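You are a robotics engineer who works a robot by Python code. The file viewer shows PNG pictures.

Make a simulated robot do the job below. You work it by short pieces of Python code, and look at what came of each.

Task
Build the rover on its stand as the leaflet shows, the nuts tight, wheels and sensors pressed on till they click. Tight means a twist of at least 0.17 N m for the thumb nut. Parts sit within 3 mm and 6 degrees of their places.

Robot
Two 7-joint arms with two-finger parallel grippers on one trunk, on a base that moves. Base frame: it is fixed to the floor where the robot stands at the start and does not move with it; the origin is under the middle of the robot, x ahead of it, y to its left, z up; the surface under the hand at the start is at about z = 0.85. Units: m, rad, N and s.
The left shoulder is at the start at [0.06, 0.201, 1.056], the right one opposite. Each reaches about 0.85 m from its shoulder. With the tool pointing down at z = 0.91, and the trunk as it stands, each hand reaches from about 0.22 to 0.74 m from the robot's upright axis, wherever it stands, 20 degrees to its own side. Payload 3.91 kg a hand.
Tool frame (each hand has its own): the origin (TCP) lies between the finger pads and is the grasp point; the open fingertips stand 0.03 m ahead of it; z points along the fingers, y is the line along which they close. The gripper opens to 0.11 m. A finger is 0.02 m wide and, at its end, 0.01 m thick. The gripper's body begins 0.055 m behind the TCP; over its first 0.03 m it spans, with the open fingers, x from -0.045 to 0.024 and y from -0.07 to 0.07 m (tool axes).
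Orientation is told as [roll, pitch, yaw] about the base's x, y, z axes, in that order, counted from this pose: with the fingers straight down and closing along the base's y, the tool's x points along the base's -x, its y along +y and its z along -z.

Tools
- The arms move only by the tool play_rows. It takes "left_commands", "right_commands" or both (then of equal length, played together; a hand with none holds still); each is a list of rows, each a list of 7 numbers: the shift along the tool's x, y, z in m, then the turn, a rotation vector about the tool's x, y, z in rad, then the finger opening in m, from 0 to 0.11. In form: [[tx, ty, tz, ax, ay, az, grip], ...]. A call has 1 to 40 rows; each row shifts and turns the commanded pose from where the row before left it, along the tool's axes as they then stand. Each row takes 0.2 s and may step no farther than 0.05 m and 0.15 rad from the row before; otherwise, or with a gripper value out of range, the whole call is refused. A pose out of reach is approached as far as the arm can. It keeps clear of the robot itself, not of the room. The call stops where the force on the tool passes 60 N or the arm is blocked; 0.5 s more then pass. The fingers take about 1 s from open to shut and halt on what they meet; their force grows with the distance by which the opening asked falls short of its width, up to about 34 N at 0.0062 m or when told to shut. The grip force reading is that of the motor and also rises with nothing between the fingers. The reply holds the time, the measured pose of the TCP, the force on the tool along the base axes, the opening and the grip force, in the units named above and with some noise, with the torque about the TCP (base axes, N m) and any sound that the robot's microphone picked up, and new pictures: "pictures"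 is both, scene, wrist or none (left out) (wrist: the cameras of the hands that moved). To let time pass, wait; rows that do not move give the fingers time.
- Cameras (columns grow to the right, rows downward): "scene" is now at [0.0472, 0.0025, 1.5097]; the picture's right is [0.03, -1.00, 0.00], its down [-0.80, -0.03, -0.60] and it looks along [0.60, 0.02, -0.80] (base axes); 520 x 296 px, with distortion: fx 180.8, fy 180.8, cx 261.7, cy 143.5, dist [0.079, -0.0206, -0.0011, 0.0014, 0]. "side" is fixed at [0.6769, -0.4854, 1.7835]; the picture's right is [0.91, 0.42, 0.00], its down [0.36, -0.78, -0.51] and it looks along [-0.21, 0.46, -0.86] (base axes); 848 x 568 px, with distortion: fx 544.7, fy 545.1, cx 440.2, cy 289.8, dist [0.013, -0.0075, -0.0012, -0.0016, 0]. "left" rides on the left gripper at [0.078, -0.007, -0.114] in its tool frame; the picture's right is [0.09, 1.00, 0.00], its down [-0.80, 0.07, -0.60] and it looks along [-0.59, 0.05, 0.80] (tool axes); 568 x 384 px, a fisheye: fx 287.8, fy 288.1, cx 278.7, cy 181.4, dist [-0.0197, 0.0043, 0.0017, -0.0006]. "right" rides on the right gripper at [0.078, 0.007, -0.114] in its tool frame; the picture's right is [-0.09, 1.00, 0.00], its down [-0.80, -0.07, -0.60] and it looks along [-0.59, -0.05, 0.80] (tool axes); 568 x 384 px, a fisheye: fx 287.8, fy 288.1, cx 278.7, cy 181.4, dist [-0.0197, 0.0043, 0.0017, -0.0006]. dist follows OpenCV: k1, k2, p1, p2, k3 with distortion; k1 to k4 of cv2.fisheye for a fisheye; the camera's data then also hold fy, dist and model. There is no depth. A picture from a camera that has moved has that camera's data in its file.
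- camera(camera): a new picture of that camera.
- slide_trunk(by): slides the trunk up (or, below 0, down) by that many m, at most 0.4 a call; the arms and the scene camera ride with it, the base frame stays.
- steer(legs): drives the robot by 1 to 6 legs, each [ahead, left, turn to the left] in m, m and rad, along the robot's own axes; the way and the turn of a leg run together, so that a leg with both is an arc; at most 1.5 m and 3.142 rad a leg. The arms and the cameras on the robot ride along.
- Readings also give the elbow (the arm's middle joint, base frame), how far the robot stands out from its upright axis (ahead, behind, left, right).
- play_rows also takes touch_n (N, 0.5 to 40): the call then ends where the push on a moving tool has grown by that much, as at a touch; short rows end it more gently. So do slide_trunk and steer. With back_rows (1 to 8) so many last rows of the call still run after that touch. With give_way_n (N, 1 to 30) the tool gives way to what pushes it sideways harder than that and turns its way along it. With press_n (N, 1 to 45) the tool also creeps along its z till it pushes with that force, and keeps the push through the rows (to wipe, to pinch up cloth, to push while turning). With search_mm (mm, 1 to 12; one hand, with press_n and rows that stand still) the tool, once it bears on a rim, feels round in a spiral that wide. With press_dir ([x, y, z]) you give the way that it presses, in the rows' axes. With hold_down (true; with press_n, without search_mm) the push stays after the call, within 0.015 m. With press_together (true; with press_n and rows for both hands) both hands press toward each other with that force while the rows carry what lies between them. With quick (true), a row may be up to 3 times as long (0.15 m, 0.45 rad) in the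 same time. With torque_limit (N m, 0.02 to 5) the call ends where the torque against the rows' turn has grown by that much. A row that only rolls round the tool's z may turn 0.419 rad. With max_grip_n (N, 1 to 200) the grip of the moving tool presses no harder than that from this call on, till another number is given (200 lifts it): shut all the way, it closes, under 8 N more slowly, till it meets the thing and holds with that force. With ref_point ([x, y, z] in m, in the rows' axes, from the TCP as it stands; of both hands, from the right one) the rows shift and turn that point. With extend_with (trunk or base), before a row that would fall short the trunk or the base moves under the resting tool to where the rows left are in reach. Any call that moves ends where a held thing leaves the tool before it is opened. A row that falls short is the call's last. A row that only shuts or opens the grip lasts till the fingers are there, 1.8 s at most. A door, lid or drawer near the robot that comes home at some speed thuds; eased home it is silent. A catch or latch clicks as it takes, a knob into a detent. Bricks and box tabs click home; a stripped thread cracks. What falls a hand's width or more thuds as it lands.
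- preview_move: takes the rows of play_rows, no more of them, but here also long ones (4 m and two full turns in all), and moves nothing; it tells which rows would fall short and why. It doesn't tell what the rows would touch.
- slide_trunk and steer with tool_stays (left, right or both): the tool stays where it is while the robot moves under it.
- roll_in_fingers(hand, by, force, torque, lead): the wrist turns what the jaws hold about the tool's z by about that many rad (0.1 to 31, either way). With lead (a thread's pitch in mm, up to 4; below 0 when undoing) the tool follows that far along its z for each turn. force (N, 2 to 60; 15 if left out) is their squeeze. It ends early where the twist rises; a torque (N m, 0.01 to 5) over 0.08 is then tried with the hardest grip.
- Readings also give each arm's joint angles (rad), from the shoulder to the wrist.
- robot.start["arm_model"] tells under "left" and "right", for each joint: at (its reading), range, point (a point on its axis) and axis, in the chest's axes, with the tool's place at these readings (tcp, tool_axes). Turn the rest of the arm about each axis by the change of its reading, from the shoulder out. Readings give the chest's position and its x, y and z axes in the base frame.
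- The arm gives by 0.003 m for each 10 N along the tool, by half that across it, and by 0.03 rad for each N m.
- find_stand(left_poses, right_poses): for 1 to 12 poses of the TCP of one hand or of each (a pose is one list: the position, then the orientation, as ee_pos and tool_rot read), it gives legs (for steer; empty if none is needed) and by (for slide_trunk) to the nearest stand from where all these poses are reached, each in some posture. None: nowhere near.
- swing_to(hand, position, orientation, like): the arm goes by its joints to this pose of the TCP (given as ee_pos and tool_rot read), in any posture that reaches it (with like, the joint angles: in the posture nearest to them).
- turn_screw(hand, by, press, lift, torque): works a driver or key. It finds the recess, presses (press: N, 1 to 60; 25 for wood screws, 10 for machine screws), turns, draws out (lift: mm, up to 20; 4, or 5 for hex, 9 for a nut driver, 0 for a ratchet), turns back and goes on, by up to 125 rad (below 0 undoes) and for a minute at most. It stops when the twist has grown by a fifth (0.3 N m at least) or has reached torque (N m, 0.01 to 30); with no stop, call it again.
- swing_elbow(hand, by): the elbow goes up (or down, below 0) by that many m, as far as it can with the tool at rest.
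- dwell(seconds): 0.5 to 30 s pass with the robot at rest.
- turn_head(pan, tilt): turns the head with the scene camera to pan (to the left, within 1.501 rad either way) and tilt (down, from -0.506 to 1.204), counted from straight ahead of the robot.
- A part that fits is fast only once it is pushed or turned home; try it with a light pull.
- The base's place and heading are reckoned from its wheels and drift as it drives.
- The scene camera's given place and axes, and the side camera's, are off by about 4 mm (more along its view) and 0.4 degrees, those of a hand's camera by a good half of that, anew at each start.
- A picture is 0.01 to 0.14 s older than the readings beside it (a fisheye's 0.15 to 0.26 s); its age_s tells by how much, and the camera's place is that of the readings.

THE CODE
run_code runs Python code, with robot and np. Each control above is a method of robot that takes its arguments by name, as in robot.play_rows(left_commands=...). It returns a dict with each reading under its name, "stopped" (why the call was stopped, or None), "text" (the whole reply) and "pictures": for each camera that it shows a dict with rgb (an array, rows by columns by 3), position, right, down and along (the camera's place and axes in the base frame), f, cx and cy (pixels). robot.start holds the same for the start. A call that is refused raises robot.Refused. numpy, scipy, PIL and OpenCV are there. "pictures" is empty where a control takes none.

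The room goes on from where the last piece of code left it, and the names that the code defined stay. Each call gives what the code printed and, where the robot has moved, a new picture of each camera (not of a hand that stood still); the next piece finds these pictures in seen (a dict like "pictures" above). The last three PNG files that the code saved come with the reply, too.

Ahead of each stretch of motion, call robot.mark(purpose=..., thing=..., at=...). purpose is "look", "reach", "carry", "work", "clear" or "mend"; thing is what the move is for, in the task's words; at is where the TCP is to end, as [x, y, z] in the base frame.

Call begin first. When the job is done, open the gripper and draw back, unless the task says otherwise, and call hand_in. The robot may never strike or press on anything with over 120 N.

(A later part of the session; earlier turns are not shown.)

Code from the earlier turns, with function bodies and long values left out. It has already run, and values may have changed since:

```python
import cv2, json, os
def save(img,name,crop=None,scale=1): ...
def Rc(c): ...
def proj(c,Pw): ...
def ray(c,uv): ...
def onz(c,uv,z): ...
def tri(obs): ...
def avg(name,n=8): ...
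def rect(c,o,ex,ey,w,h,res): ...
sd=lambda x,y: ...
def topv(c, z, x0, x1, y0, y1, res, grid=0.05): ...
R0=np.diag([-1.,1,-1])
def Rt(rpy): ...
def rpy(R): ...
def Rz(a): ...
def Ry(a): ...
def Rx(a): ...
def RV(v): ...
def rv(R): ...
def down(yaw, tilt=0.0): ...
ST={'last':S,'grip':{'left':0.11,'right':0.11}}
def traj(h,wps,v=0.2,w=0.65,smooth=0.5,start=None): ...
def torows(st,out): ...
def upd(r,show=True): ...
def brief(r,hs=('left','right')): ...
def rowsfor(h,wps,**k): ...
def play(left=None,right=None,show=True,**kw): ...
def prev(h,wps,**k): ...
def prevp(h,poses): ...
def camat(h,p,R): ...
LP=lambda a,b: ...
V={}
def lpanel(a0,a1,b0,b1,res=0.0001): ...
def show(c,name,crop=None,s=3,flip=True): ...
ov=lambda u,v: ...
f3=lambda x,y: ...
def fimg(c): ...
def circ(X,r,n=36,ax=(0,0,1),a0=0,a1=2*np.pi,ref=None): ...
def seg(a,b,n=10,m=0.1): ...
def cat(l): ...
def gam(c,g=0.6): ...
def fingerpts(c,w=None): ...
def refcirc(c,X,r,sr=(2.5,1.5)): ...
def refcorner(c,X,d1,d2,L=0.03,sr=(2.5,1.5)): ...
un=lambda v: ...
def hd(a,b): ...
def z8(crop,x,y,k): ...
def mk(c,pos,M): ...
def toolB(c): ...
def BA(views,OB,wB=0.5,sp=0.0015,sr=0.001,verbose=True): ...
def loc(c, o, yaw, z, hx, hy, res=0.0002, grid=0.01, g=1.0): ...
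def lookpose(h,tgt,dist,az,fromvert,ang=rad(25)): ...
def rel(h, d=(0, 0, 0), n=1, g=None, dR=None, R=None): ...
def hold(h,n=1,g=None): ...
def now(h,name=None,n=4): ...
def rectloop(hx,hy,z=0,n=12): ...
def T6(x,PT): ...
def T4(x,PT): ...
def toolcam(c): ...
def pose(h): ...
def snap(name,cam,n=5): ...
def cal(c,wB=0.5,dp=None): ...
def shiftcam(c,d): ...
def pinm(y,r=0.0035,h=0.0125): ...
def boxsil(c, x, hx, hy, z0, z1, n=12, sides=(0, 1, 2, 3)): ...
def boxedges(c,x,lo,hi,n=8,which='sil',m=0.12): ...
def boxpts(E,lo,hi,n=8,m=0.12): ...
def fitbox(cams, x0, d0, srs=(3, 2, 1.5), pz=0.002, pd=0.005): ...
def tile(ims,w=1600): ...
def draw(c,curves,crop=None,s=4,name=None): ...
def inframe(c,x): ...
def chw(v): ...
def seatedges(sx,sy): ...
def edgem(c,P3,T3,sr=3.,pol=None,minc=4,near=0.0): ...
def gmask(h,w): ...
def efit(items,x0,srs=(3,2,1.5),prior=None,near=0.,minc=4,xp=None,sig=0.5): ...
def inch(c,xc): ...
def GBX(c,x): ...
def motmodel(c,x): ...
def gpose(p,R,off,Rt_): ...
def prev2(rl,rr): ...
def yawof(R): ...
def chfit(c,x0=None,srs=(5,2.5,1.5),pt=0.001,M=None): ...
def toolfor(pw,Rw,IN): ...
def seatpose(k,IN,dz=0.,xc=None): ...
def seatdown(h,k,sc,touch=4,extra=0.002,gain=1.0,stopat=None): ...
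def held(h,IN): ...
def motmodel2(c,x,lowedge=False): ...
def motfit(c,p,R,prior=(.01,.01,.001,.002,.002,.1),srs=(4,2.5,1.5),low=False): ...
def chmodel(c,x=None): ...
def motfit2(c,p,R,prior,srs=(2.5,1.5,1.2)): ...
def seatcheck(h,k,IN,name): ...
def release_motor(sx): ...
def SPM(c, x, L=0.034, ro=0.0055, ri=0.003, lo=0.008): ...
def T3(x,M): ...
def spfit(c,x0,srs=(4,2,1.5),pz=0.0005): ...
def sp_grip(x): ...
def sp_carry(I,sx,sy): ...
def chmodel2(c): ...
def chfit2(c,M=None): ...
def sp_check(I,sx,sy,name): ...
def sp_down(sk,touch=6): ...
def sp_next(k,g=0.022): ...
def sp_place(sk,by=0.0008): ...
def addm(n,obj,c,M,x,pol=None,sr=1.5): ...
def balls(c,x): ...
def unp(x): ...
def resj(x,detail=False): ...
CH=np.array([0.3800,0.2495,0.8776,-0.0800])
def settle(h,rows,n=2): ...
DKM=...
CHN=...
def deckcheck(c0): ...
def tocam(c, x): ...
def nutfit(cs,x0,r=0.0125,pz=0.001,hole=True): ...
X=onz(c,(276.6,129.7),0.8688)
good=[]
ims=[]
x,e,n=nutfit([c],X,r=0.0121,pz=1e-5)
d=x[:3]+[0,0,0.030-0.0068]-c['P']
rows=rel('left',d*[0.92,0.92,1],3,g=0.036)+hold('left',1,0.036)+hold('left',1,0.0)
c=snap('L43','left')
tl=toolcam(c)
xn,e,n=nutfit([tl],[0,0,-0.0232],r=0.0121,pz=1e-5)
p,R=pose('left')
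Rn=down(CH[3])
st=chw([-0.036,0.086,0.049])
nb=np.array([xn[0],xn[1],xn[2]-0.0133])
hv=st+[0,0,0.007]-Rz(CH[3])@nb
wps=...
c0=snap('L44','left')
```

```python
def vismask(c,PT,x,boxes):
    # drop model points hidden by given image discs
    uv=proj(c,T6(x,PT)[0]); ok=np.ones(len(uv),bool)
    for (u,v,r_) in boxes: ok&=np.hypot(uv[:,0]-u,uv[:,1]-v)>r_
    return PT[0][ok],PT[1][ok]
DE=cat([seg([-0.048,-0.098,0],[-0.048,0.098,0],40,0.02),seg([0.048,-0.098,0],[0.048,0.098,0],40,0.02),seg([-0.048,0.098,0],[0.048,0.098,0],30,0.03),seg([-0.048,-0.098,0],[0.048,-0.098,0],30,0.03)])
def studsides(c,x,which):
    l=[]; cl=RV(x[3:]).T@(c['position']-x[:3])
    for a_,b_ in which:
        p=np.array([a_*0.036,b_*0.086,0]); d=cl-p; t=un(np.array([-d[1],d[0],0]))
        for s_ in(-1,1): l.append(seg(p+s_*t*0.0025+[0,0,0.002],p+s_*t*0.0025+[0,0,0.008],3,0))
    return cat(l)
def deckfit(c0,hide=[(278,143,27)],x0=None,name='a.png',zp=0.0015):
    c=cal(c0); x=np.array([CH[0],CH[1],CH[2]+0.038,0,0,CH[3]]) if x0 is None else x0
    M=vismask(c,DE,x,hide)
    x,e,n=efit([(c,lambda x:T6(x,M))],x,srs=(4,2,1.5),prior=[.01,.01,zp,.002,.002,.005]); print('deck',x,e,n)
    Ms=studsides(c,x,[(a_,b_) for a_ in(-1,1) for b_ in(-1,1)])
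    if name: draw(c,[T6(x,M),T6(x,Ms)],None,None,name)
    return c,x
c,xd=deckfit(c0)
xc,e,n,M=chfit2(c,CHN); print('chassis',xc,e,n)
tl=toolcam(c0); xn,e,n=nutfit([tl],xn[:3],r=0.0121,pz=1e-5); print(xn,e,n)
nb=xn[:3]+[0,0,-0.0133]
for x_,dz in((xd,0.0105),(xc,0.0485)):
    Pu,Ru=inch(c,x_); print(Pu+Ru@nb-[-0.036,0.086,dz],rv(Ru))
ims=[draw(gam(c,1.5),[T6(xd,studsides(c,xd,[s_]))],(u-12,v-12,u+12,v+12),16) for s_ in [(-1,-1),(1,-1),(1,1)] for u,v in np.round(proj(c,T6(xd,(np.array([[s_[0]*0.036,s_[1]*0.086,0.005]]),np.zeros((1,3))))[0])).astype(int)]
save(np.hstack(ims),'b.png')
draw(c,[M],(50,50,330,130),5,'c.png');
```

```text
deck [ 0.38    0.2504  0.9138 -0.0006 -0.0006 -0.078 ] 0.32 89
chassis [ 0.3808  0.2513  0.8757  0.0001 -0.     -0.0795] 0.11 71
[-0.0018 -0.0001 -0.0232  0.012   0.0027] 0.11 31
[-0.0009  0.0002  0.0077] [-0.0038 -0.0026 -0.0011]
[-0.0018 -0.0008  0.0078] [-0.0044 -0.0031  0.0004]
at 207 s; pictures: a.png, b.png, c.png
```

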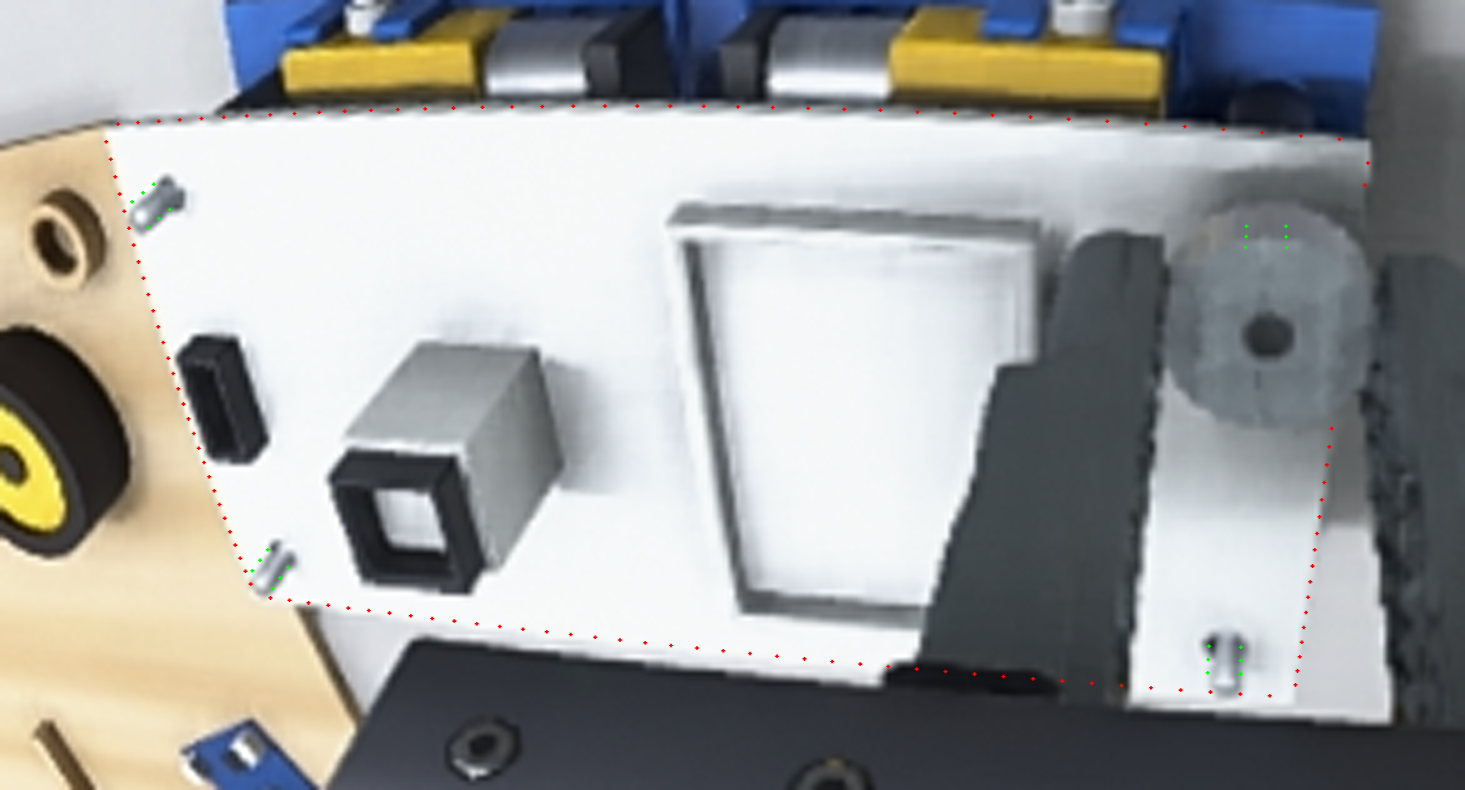

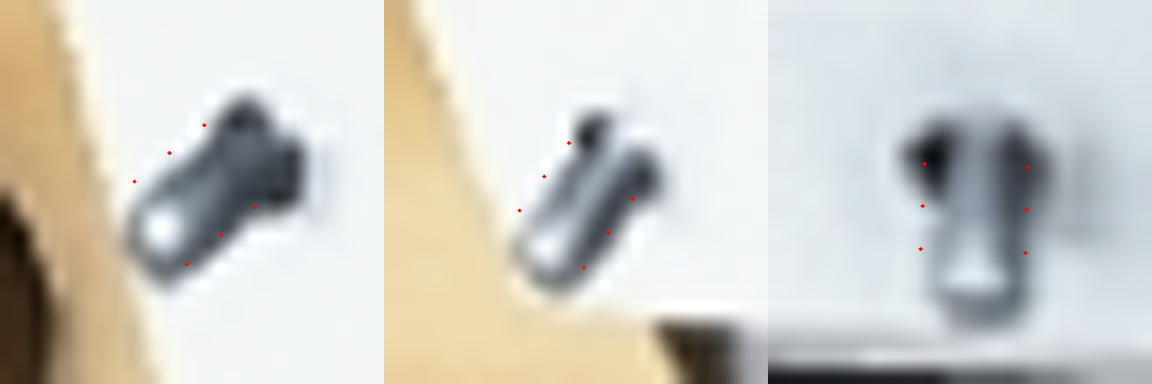

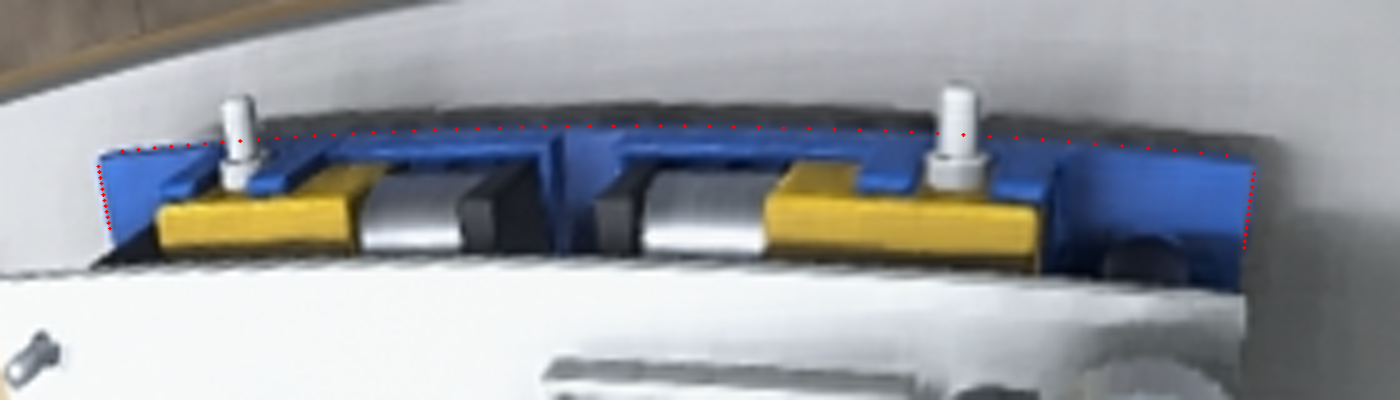

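```python
d=Rz(CH[3])@[0.0014,0.0005,-0.003]
robot.mark(purpose='carry',thing='thumb nut',at=[float(v) for v in c['P']+d+[0,0,-0.007]])
rows=rel('left',d,1,dR=[0.003,0.002,0])+rel('left',[0,0,-0.014],7)
r=play(left=rows,touch_n=4)
c0=snap('L45','left'); c,xd=deckfit(c0,x0=xd); xc,e,n,M=chfit2(c,CHN); print('chassis',xc,e,n)
tl=toolcam(c0); xn,e,n=nutfit([tl],xn[:3],r=0.0121,pz=1e-5); print(xn,e,n)
nb=xn[:3]+[0,0,-0.0133]
for x_,dz in((xd,0.0105),(xc,0.0485)):
    Pu,Ru=inch(c,x_); print(Pu+Ru@nb-[-0.036,0.086,dz],rv(Ru))
```

```text
t 209.4 stopped: stopped in row 8 (left hand): the force on the tool changed by as much as was asked; the commanded pose now lies on the row's line, as far along as the tool got
  l p [0.3524, 0.3397, 0.955] rot [-0.005, -0.003, -0.08] F [0.0, 0.7, -1.2] M [0.04, -0.03, 0.0] w 0.0227 gf 34.2
  > left joints allow a turn about the tool's z of: [3.491, -2.967]
  > stopped in row 8 (left hand): the force on the tool changed by as much as was asked; the commanded pose now lies on the row's line, as far along as the tool got
deck [ 0.3789  0.2504  0.9151 -0.0011 -0.0013 -0.0803] 0.27 80
chassis [ 0.3802  0.2512  0.8769  0.     -0.     -0.0801] 0.11 72
[-0.0018 -0.0001 -0.0232  0.012   0.0027] 0.15 29
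[ 0.0008  0.0008 -0.0066] [-0.0039 -0.0016  0.0008]
[-0.0004 -0.0001 -0.0066] [-0.005  -0.003   0.0006]
at 209 s; pictures: scene, left, side, a.png
```

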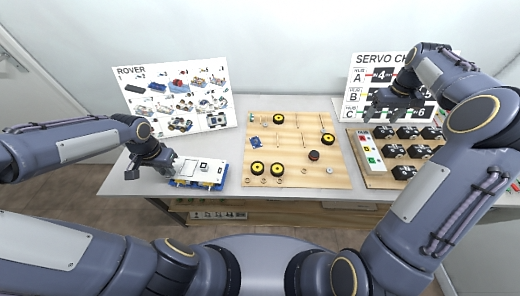

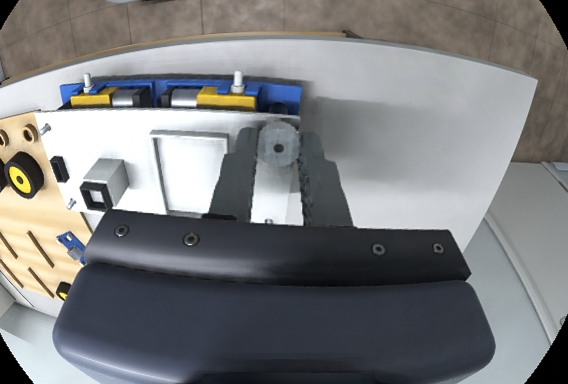

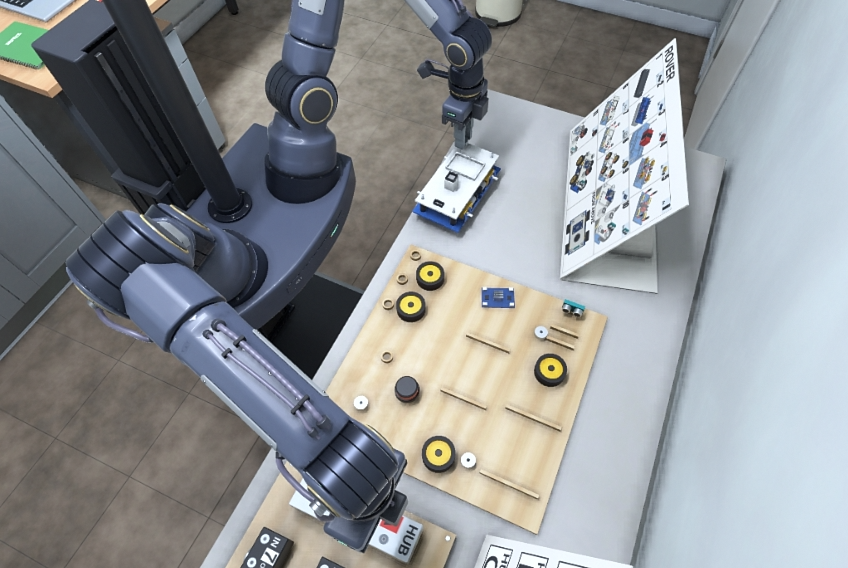

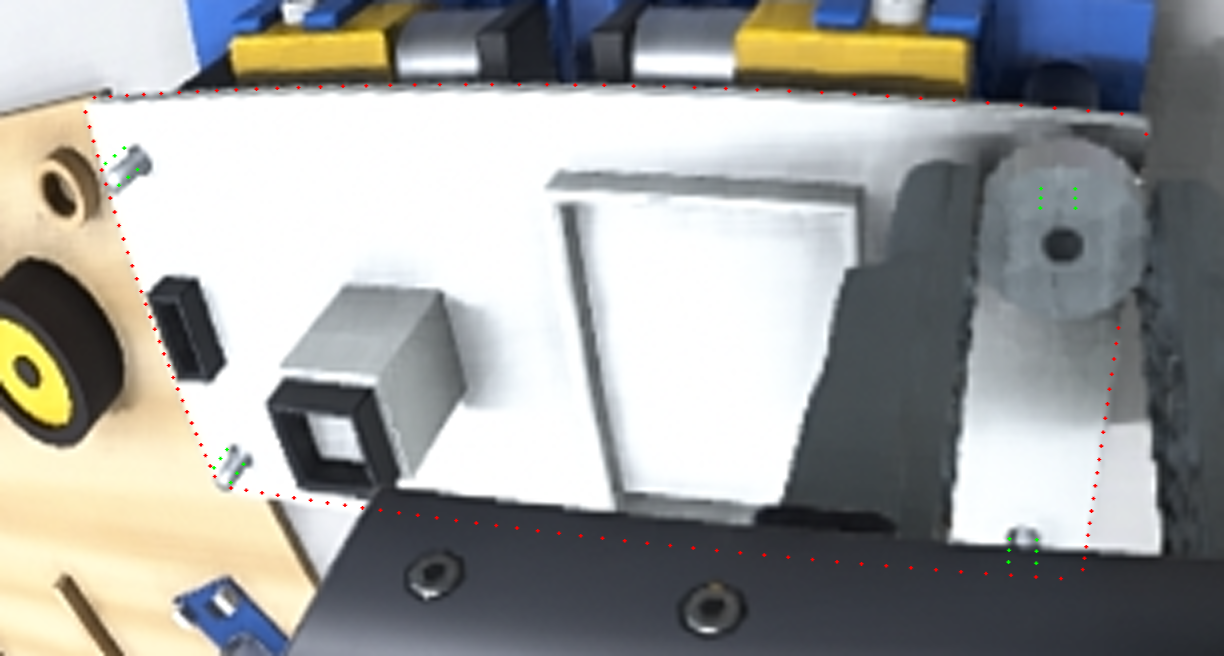

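```python
def nutstate(h,name,stud,xd0,zt=None):
    c0=snap(name,h); c,xd=deckfit(c0,x0=xd0,name=None,zp=0.001)
    # nut top: axis on the stud -> free height
    S=RV(xd[3:])@np.array([stud[0]*0.036+0.0006,stud[1]*0.086+0.0006,0])+xd[:3]
    z0=(c['P'][2]-0.0232) if zt is None else xd[2]+zt
    x,e,n=nutfit([c],[S[0],S[1],z0],r=0.01205,pz=0.003)
    xx,e2,n2=efit([(c,lambda x:circ(x[:3],0.01205,36)),(c,lambda x:circ(x[:3],0.0027,12))],x[:3],prior=[.01,.01,.01])
    X=onz(c,proj(c,xx[None,:3])[0],z0); dv=X-c['position']; t=((S-c['position'])[:2]@dv[:2])/(dv[:2]@dv[:2]); Xs=c['position']+t*dv
    print('nut free',xx,e2,n2,'| on stud axis: top above deck %.4f'%(Xs[2]-xd[2]),'by size %.4f'%(xx[2]-xd[2]),'| TCP-stud',c['P']-S, 'tip above deck %.4f'%(c['P'][2]-0.03-xd[2]))
    u,v=np.round(proj(c,xx[None,:3])[0]).astype(int)
    draw(c,[circ(xx,0.01205,18),circ(xx,0.0027,6)],(u-70,v-50,u+70,v+50),6,'a.png')
    return c,xd,xx,S
p,R=pose('left')
robot.mark(purpose='work',thing='thumb nut',at=[float(p[0]-0.0018),float(p[1]),float(p[2]-0.004)])
d=R@R0@np.array([xn[0],xn[1],0])
r=play(left=hold('left',1,0.032)+rel('left',d*0.9,1,g=0.032))
c,xd,xx,S=nutstate('left','L46',(-1,1),xd)
```

```text
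t 210.4 stopped: None
  l p [0.3514, 0.3383, 0.9549] rot [-0.005, -0.003, -0.08] F [0.0, -1.0, 0.5] M [-0.03, 0.01, -0.04] w 0.0317 gf 0.1
  > left joints allow a turn about the tool's z of: [3.491, -2.967]
deck [ 0.378   0.2496  0.915  -0.0016 -0.0019 -0.0806] 0.22 78
nut free [0.3502 0.3388 0.9313] 0.13 47 | on stud axis: top above deck 0.0171 by size 0.0162 | TCP-stud [ 0.0017 -0.      0.0407] tip above deck 0.0105
at 210 s; pictures: scene, left, side, a.png
```

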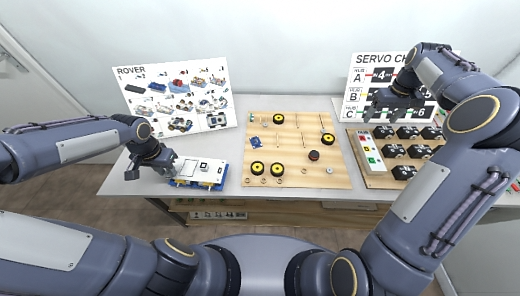

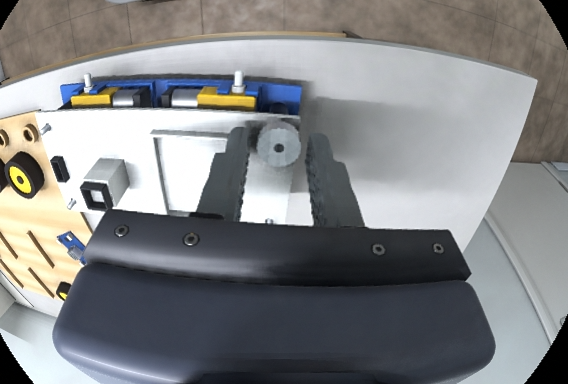

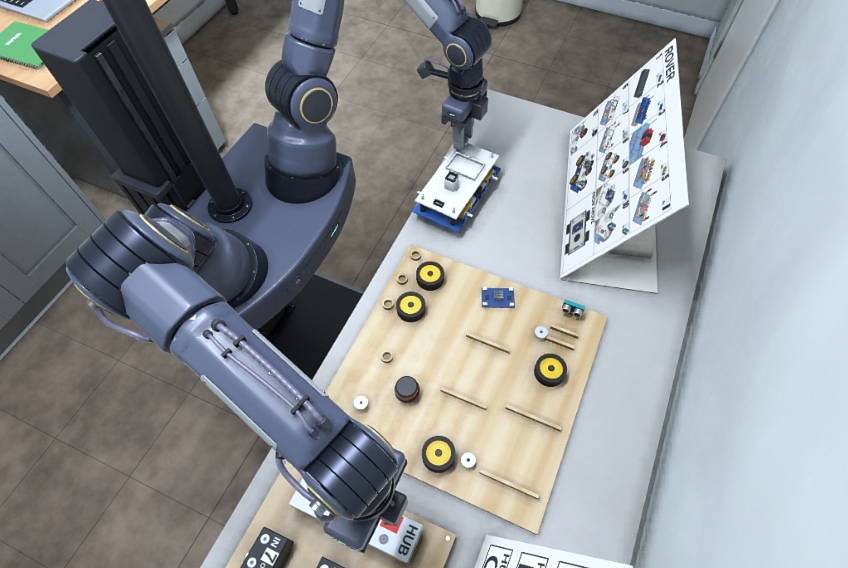

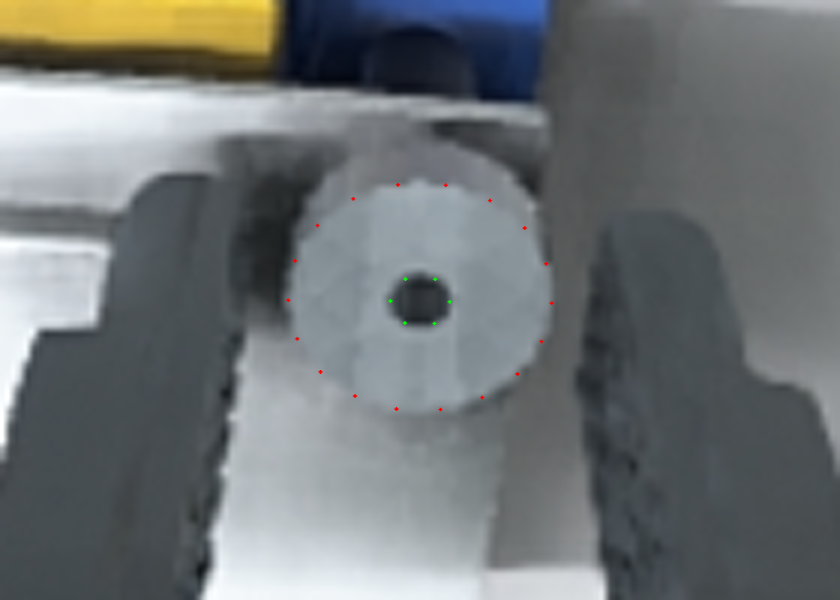

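```python
r=robot.roll_in_fingers(hand='left',by=12.5,force=15,torque=0.22,lead=0.8); upd(r); ST['grip']['left']=float(r['left_width'])
print(r['text'])
c,xd,xx,S=nutstate('left','L47',(-1,1),xd)
```

```text
t 249.2 stopped: None
  l p [0.352, 0.3381, 0.9545] rot [-0.008, -0.005, -3.049] F [-0.1, -0.2, -0.9] M [0.01, 0.0, 0.0] w 0.0366 gf 0.0
  r p [0.5503, -0.4096, 1.0411] rot [0.001, -0.002, -0.001] F [-0.2, -0.2, -0.6] M [0.03, 0.0, -0.02] w 0.0799 gf 0.0
  > left_mean force: [0.04, 0.14, -0.46]
  > right_mean force: [-0.06, -0.15, -0.29]
  > fingers rolled: 12.497
  > strokes: 5
clock: 249.2
left_ee_pos: [0.352, 0.3381, 0.9545]
left_tool_rot: [-0.008, -0.005, -3.049]
left_wrist_force: [-0.1, -0.2, -0.9]
left_mean force: [0.04, 0.14, -0.46]
left_moment: [0.01, 0.0, 0.0]
left_width: 0.0366
left_grip_force: 0.0
left_joint angles: [0.752, 0.187, 0.501, 2.047, -0.559, 0.918, -2.969]
left_elbow: [0.1043, 0.3565, 1.3517]
right_ee_pos: [0.5503, -0.4096, 1.0411]
right_tool_rot: [0.001, -0.002, -0.001]
right_wrist_force: [-0.2, -0.2, -0.6]
right_mean force: [-0.06, -0.15, -0.29]
right_moment: [0.03, 0.0, -0.02]
right_width: 0.0799
right_grip_force: 0.0
right_joint angles: [0.194, 0.613, -0.126, 1.04, -0.265, 1.391, -0.258]
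right_elbow: [0.2518, -0.3298, 1.302]
trunk travel left (down, up): [-0.498, 0.092]
robot x, y, heading: [-0.0012, 0.0, -0.004]
stands out: [0.596, 0.287, 0.423, 0.466]
chest position: [0.0015, 0.0004, 1.0546]
chest axes: [[1.0, 0.0, -0.0018], [0.0, 1.0, 0.0001], [0.0018, -0.0001, 1.0]]
head pan, tilt: [0.033, 0.922]
fingers rolled: 12.497
strokes: 5
deck [ 0.3802  0.2497  0.9156 -0.0019 -0.001  -0.0836] 0.1 113
nut free [0.3517 0.339  0.9304] 0.13 37 | on stud axis: top above deck 0.0155 by size 0.0148 | TCP-stud [-0.0003 -0.0004  0.0394] tip above deck 0.0092
at 249 s; pictures: scene, left, side, a.png
```

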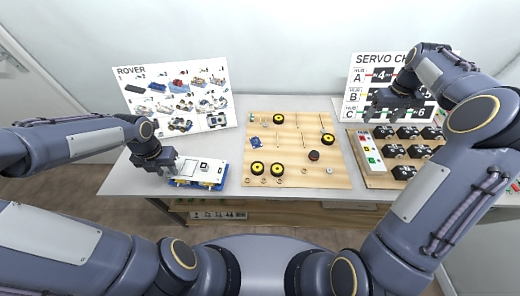

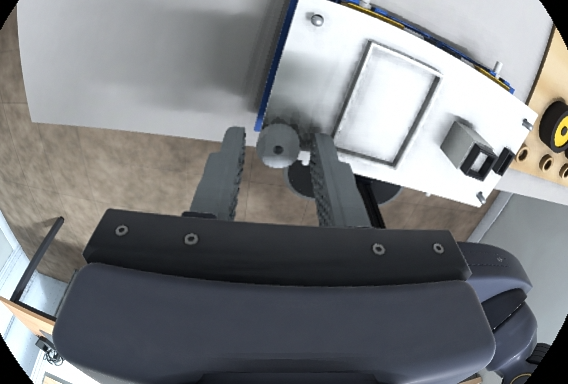

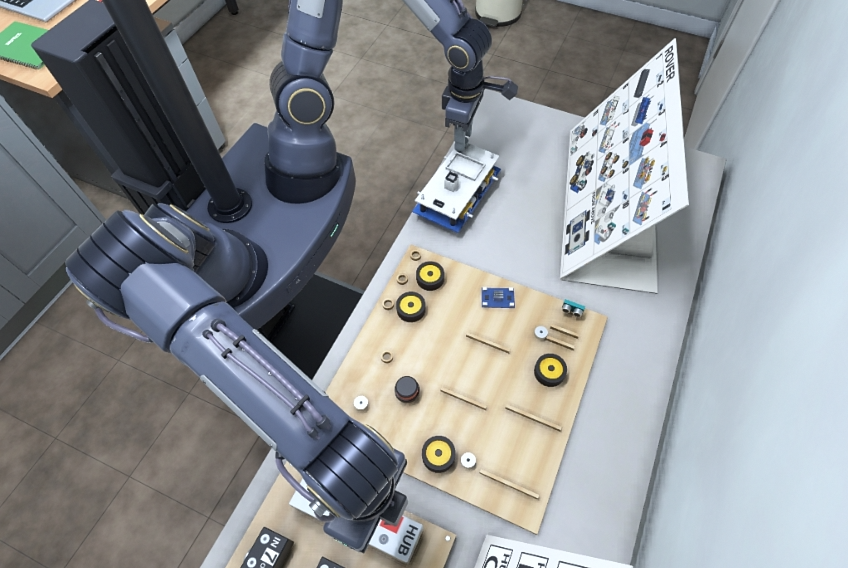

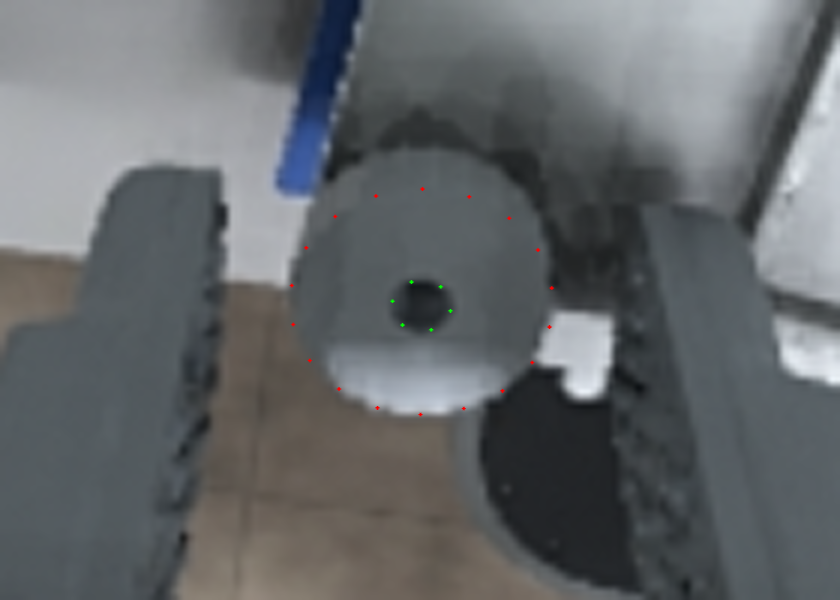

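```python
r=robot.roll_in_fingers(hand='left',by=31,force=15,torque=0.25,lead=0.8); upd(r); ST['grip']['left']=float(r['left_width'])
print(r['left_joint angles'])
c,xd,xx,S=nutstate('left','L48',(-1,1),xd)
```

```text
t 319.6 stopped: the twist at the wrist rose to the torque asked for
  l p [0.3511, 0.3386, 0.9544] rot [-0.006, 0.007, -2.039] F [-0.1, 0.1, -0.4] M [0.03, 0.01, 0.0] w 0.0356 gf 0.1
  r p [0.5503, -0.4096, 1.0411] rot [0.001, -0.002, -0.001] F [-0.2, 0.3, 0.6] M [0.0, -0.04, 0.02] w 0.0799 gf 0.0
  > left_mean force: [-0.55, 0.06, -0.14]
  > right_mean force: [-0.04, -0.14, 0.02]
  > fingers rolled: 14.678
  > strokes: 8
  > stopped: the twist at the wrist rose to the torque asked for
[0.38, 0.164, 0.086, 2.056, -0.471, 0.873, -2.039]
deck [ 0.3808  0.2518  0.9159 -0.0022 -0.0012 -0.0786] 0.13 57
nut free [0.3513 0.3394 0.9293] 0.21 40 | on stud axis: top above deck 0.0165 by size 0.0134 | TCP-stud [-0.0012 -0.0028  0.0387] tip above deck 0.0084
at 320 s; pictures: scene, left, side, a.png
```

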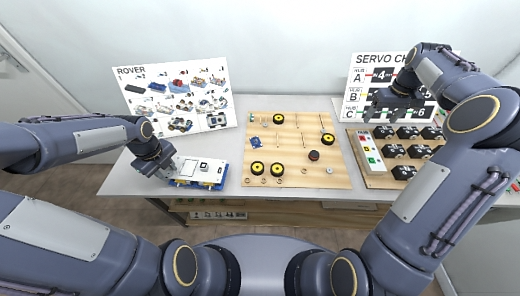

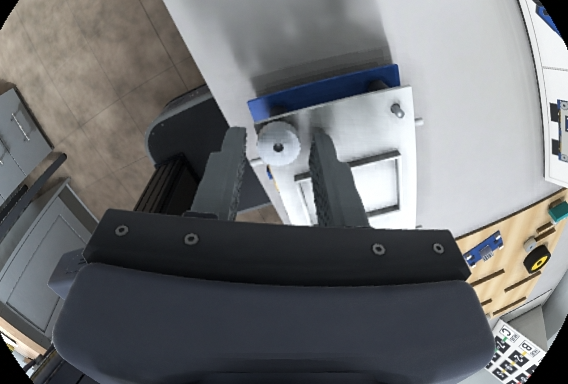

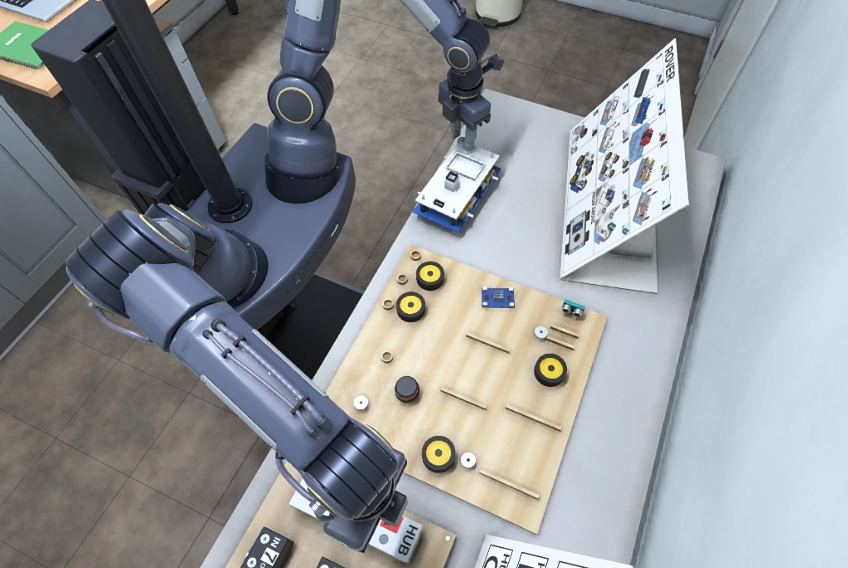

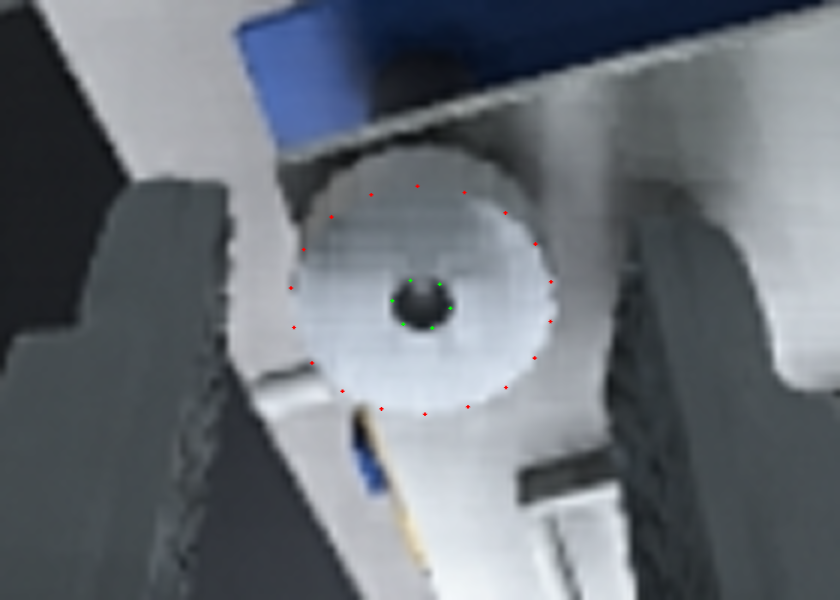

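```python
p,R=pose('left')
n2=np.array([0.6576,0.0061,0.8688]); hv=n2+[0,0,0.030+0.014]
robot.mark(purpose='clear',thing='thumb nut',at=[float(p[0]),float(p[1]),float(p[2]+0.04)])
wps=[dict(p=p+[0,0,0.03],R=R,g=0.036,v=0.12),dict(p=[0.42,0.24,1.02],R=down(-1.35),w=0.7),dict(p=[0.56,0.08,1.0],R=down(-0.4),w=0.7),dict(p=hv+[-0.005,0.004,0.03],R=down(0.2),w=0.7),dict(p=hv,v=0.08)]
rows=settle('left',rowsfor('left',wps)); print(len(rows)); print(robot.preview_move(left_commands=rows)['text'])
# rails near the nut in an earlier picture
save(loc(cal(V['S9']),(0.67,0.01),0,0.8655,0.06,0.06,res=0.00015),'a.png')
```

```text
24
every row is in reach
at 320 s; pictures: scene, side, a.png
```

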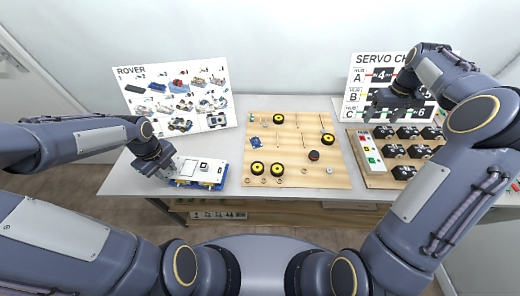

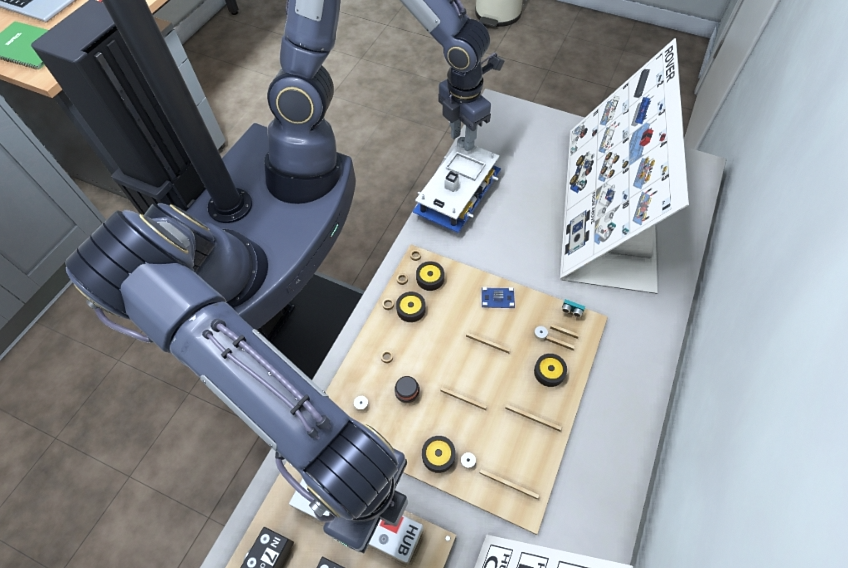

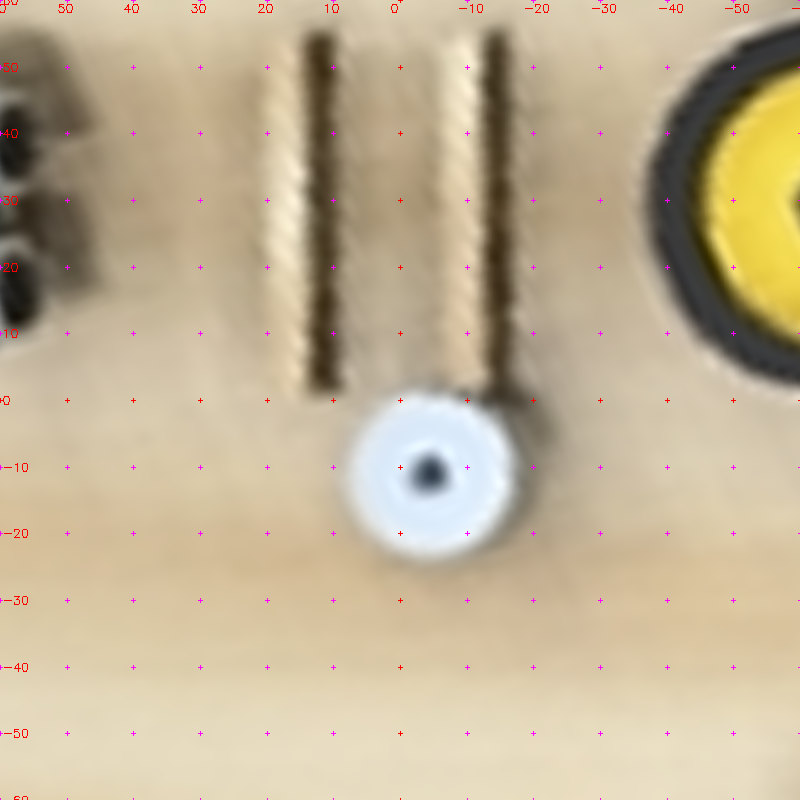

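```python
wps=[dict(p=p+[0,0,0.03],R=R,g=0.036,v=0.12),dict(p=[0.42,0.24,1.02],R=down(-1.35),w=0.7),dict(p=[0.56,0.08,1.0],R=down(-0.4),w=0.7),dict(p=hv+[-0.005,0.004,0.03],R=down(0.13),w=0.7),dict(p=hv,v=0.08)]
rows=settle('left',rowsfor('left',wps))
r=play(left=rows[:3],show=False) if False else None
robot.mark(purpose='reach',thing='thumb nut',at=[0.6576,0.0061,0.892])
r=play(left=rows)
c0=snap('L49','left'); c=cal(c0)
X=n2.copy(); uv=proj(c,X[None])[0]; print(uv)
x,e,n=efit([(c,lambda x:circ(x[:3],0.01205,36))],X,srs=(6,3,1.5),prior=[.01,.01,1e-5]); x,e,n=nutfit([c],x,r=0.0121,pz=1e-5); print(x,e,n,x[:3]-c['P'])
draw(c,[circ(x[:3],x[3],18),circ(x[:3],x[4],6)],(200,80,360,220),7,'a.png');
```

```text
t 324.9 stopped: None
  l p [0.6576, 0.0041, 0.9148] rot [0.004, 0.0, 0.121] F [-0.5, 0.8, 0.4] M [-0.02, 0.0, 0.03] w 0.0356 gf 0.0
  > left_mean force: [0.11, -0.16, -0.26]
  > right_mean force: [0.14, -0.65, -0.12]
  > left joints allow a turn about the tool's z of: [3.665, -2.618]
[280.5346 133.5336]
[0.6585 0.0052 0.8688 0.0121 0.0028] 0.12 48 [ 0.0015  0.001  -0.0457]
at 325 s; pictures: scene, left, side, a.png
```

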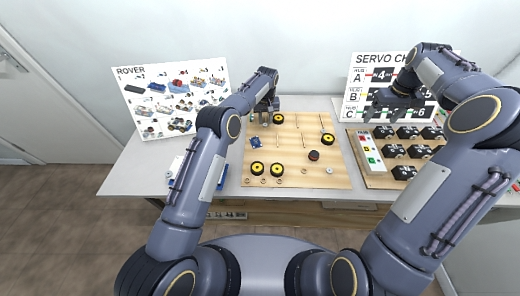

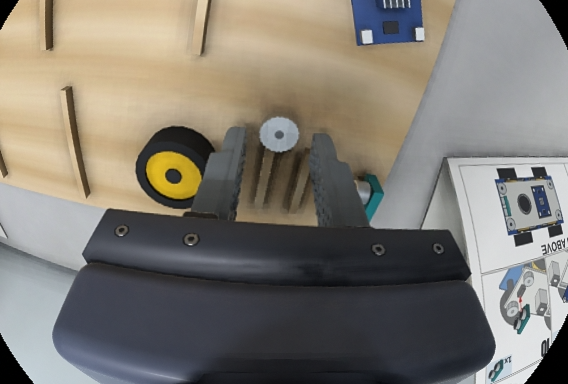

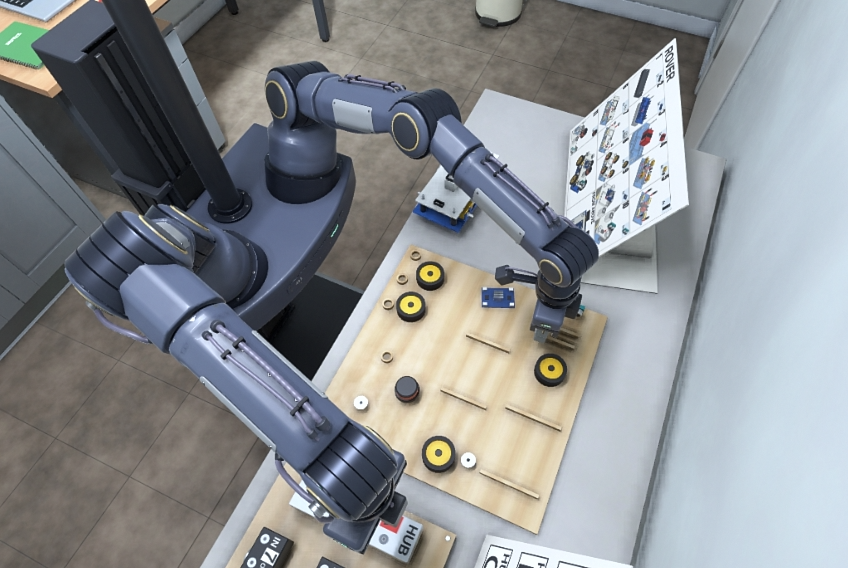

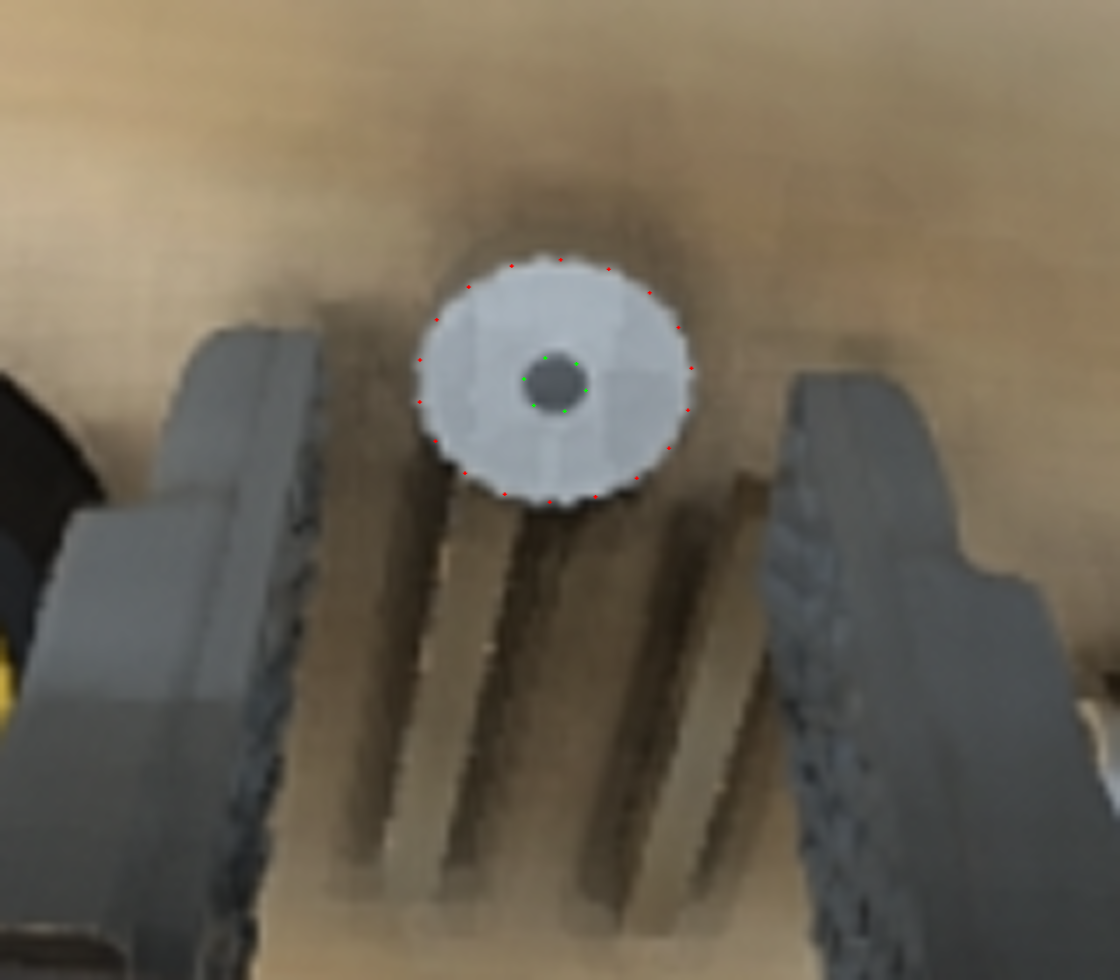

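```python
def nutgrab(h,c,X,depth=0.0068,k=0.8):
    d=np.array(X)+[0,0,0.030-depth]-c['P']; print('d',d)
    robot.mark(purpose='reach',thing='thumb nut',at=[float(v) for v in c['P']+d])
    R=pose(h)[1]
    rows=rel(h,[d[0]*k,d[1]*k,d[2]*0.4],1,g=0.036)+rel(h,[0,0,d[2]*0.6],2,g=0.036)+hold(h,1,0.036)+hold(h,1,0.0)
    r=play(**{h:rows},max_grip_n=200)
    c0=snap('tmp',h); tl=toolcam(c0)
    xn,e,n=nutfit([tl],[0,0,-0.030+depth],r=0.0121,pz=1e-5); print('in hand',xn,e,n,'P',cal(c0)['P'])
    draw(tl,[circ(xn[:3],xn[3]),circ(xn[:3],xn[4],12)],(220,100,340,200),6,'b.png')
    return xn
xn=nutgrab('left',c,x[:3])
assert 0.021<ST['last']['left_width']<0.025
p,R=pose('left'); Rn=down(CH[3])
st=chw([0.036,0.086,0.049]); nb=np.array([xn[0],xn[1],xn[2]-0.0133])
hv=st+[0,0,0.006]-Rz(CH[3])@nb; print(hv)
robot.mark(purpose='carry',thing='thumb nut',at=[float(hv[0]),float(hv[1]),float(hv[2]-0.013)])
wps=[dict(p=p+[-0.003,0,0.04],R=R,v=0.15),dict(p=[0.56,0.08,0.99],R=Rn),dict(p=hv+[0.02,-0.035,0.028]),dict(p=hv+[0,0,0.012],v=0.12),dict(p=hv,v=0.05)]
r=play(left=settle('left',rowsfor('left',wps)))
c0=snap('L50','left')
c,xd=deckfit(c0,hide=[(278,143,27)])
tl=toolcam(c0); xn,e,n=nutfit([tl],xn[:3],r=0.0121,pz=1e-5); print(xn,e,n)
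```

```text
d [ 0.0015  0.001  -0.0225]
t 326.6 stopped: None
  l p [0.6596, 0.0055, 0.8908] rot [-0.005, 0.003, 0.121] F [0.0, 0.2, -0.3] M [0.01, -0.02, -0.07] w 0.0229 gf 33.8
  > left_mean force: [0.09, -0.17, -0.06]
  > right_mean force: [0.03, 0.02, 0.07]
  > left joints allow a turn about the tool's z of: [3.665, -2.618]
in hand [ 0.0001 -0.     -0.0232  0.0121  0.0029] 0.08 37 P [0.6589 0.0064 0.8913]
[0.4226 0.3324 0.9691]
t 331.3 stopped: None
  l p [0.4197, 0.3295, 0.9691] rot [0.006, -0.005, -0.079] F [-0.1, 0.5, -0.6] M [0.01, 0.04, 0.0] w 0.0229 gf 33.9
  > left_mean force: [-0.08, 0.04, -0.21]
  > right_mean force: [-0.32, -0.09, -0.03]
  > left joints allow a turn about the tool's z of: [3.142, -4.363]
deck [ 0.3814  0.2497  0.9142 -0.     -0.0009 -0.081 ] 0.14 88
[ 0.0001 -0.     -0.0232  0.012   0.0028] 0.11 37
at 331 s; pictures: scene, left, side, b.png, a.png
```

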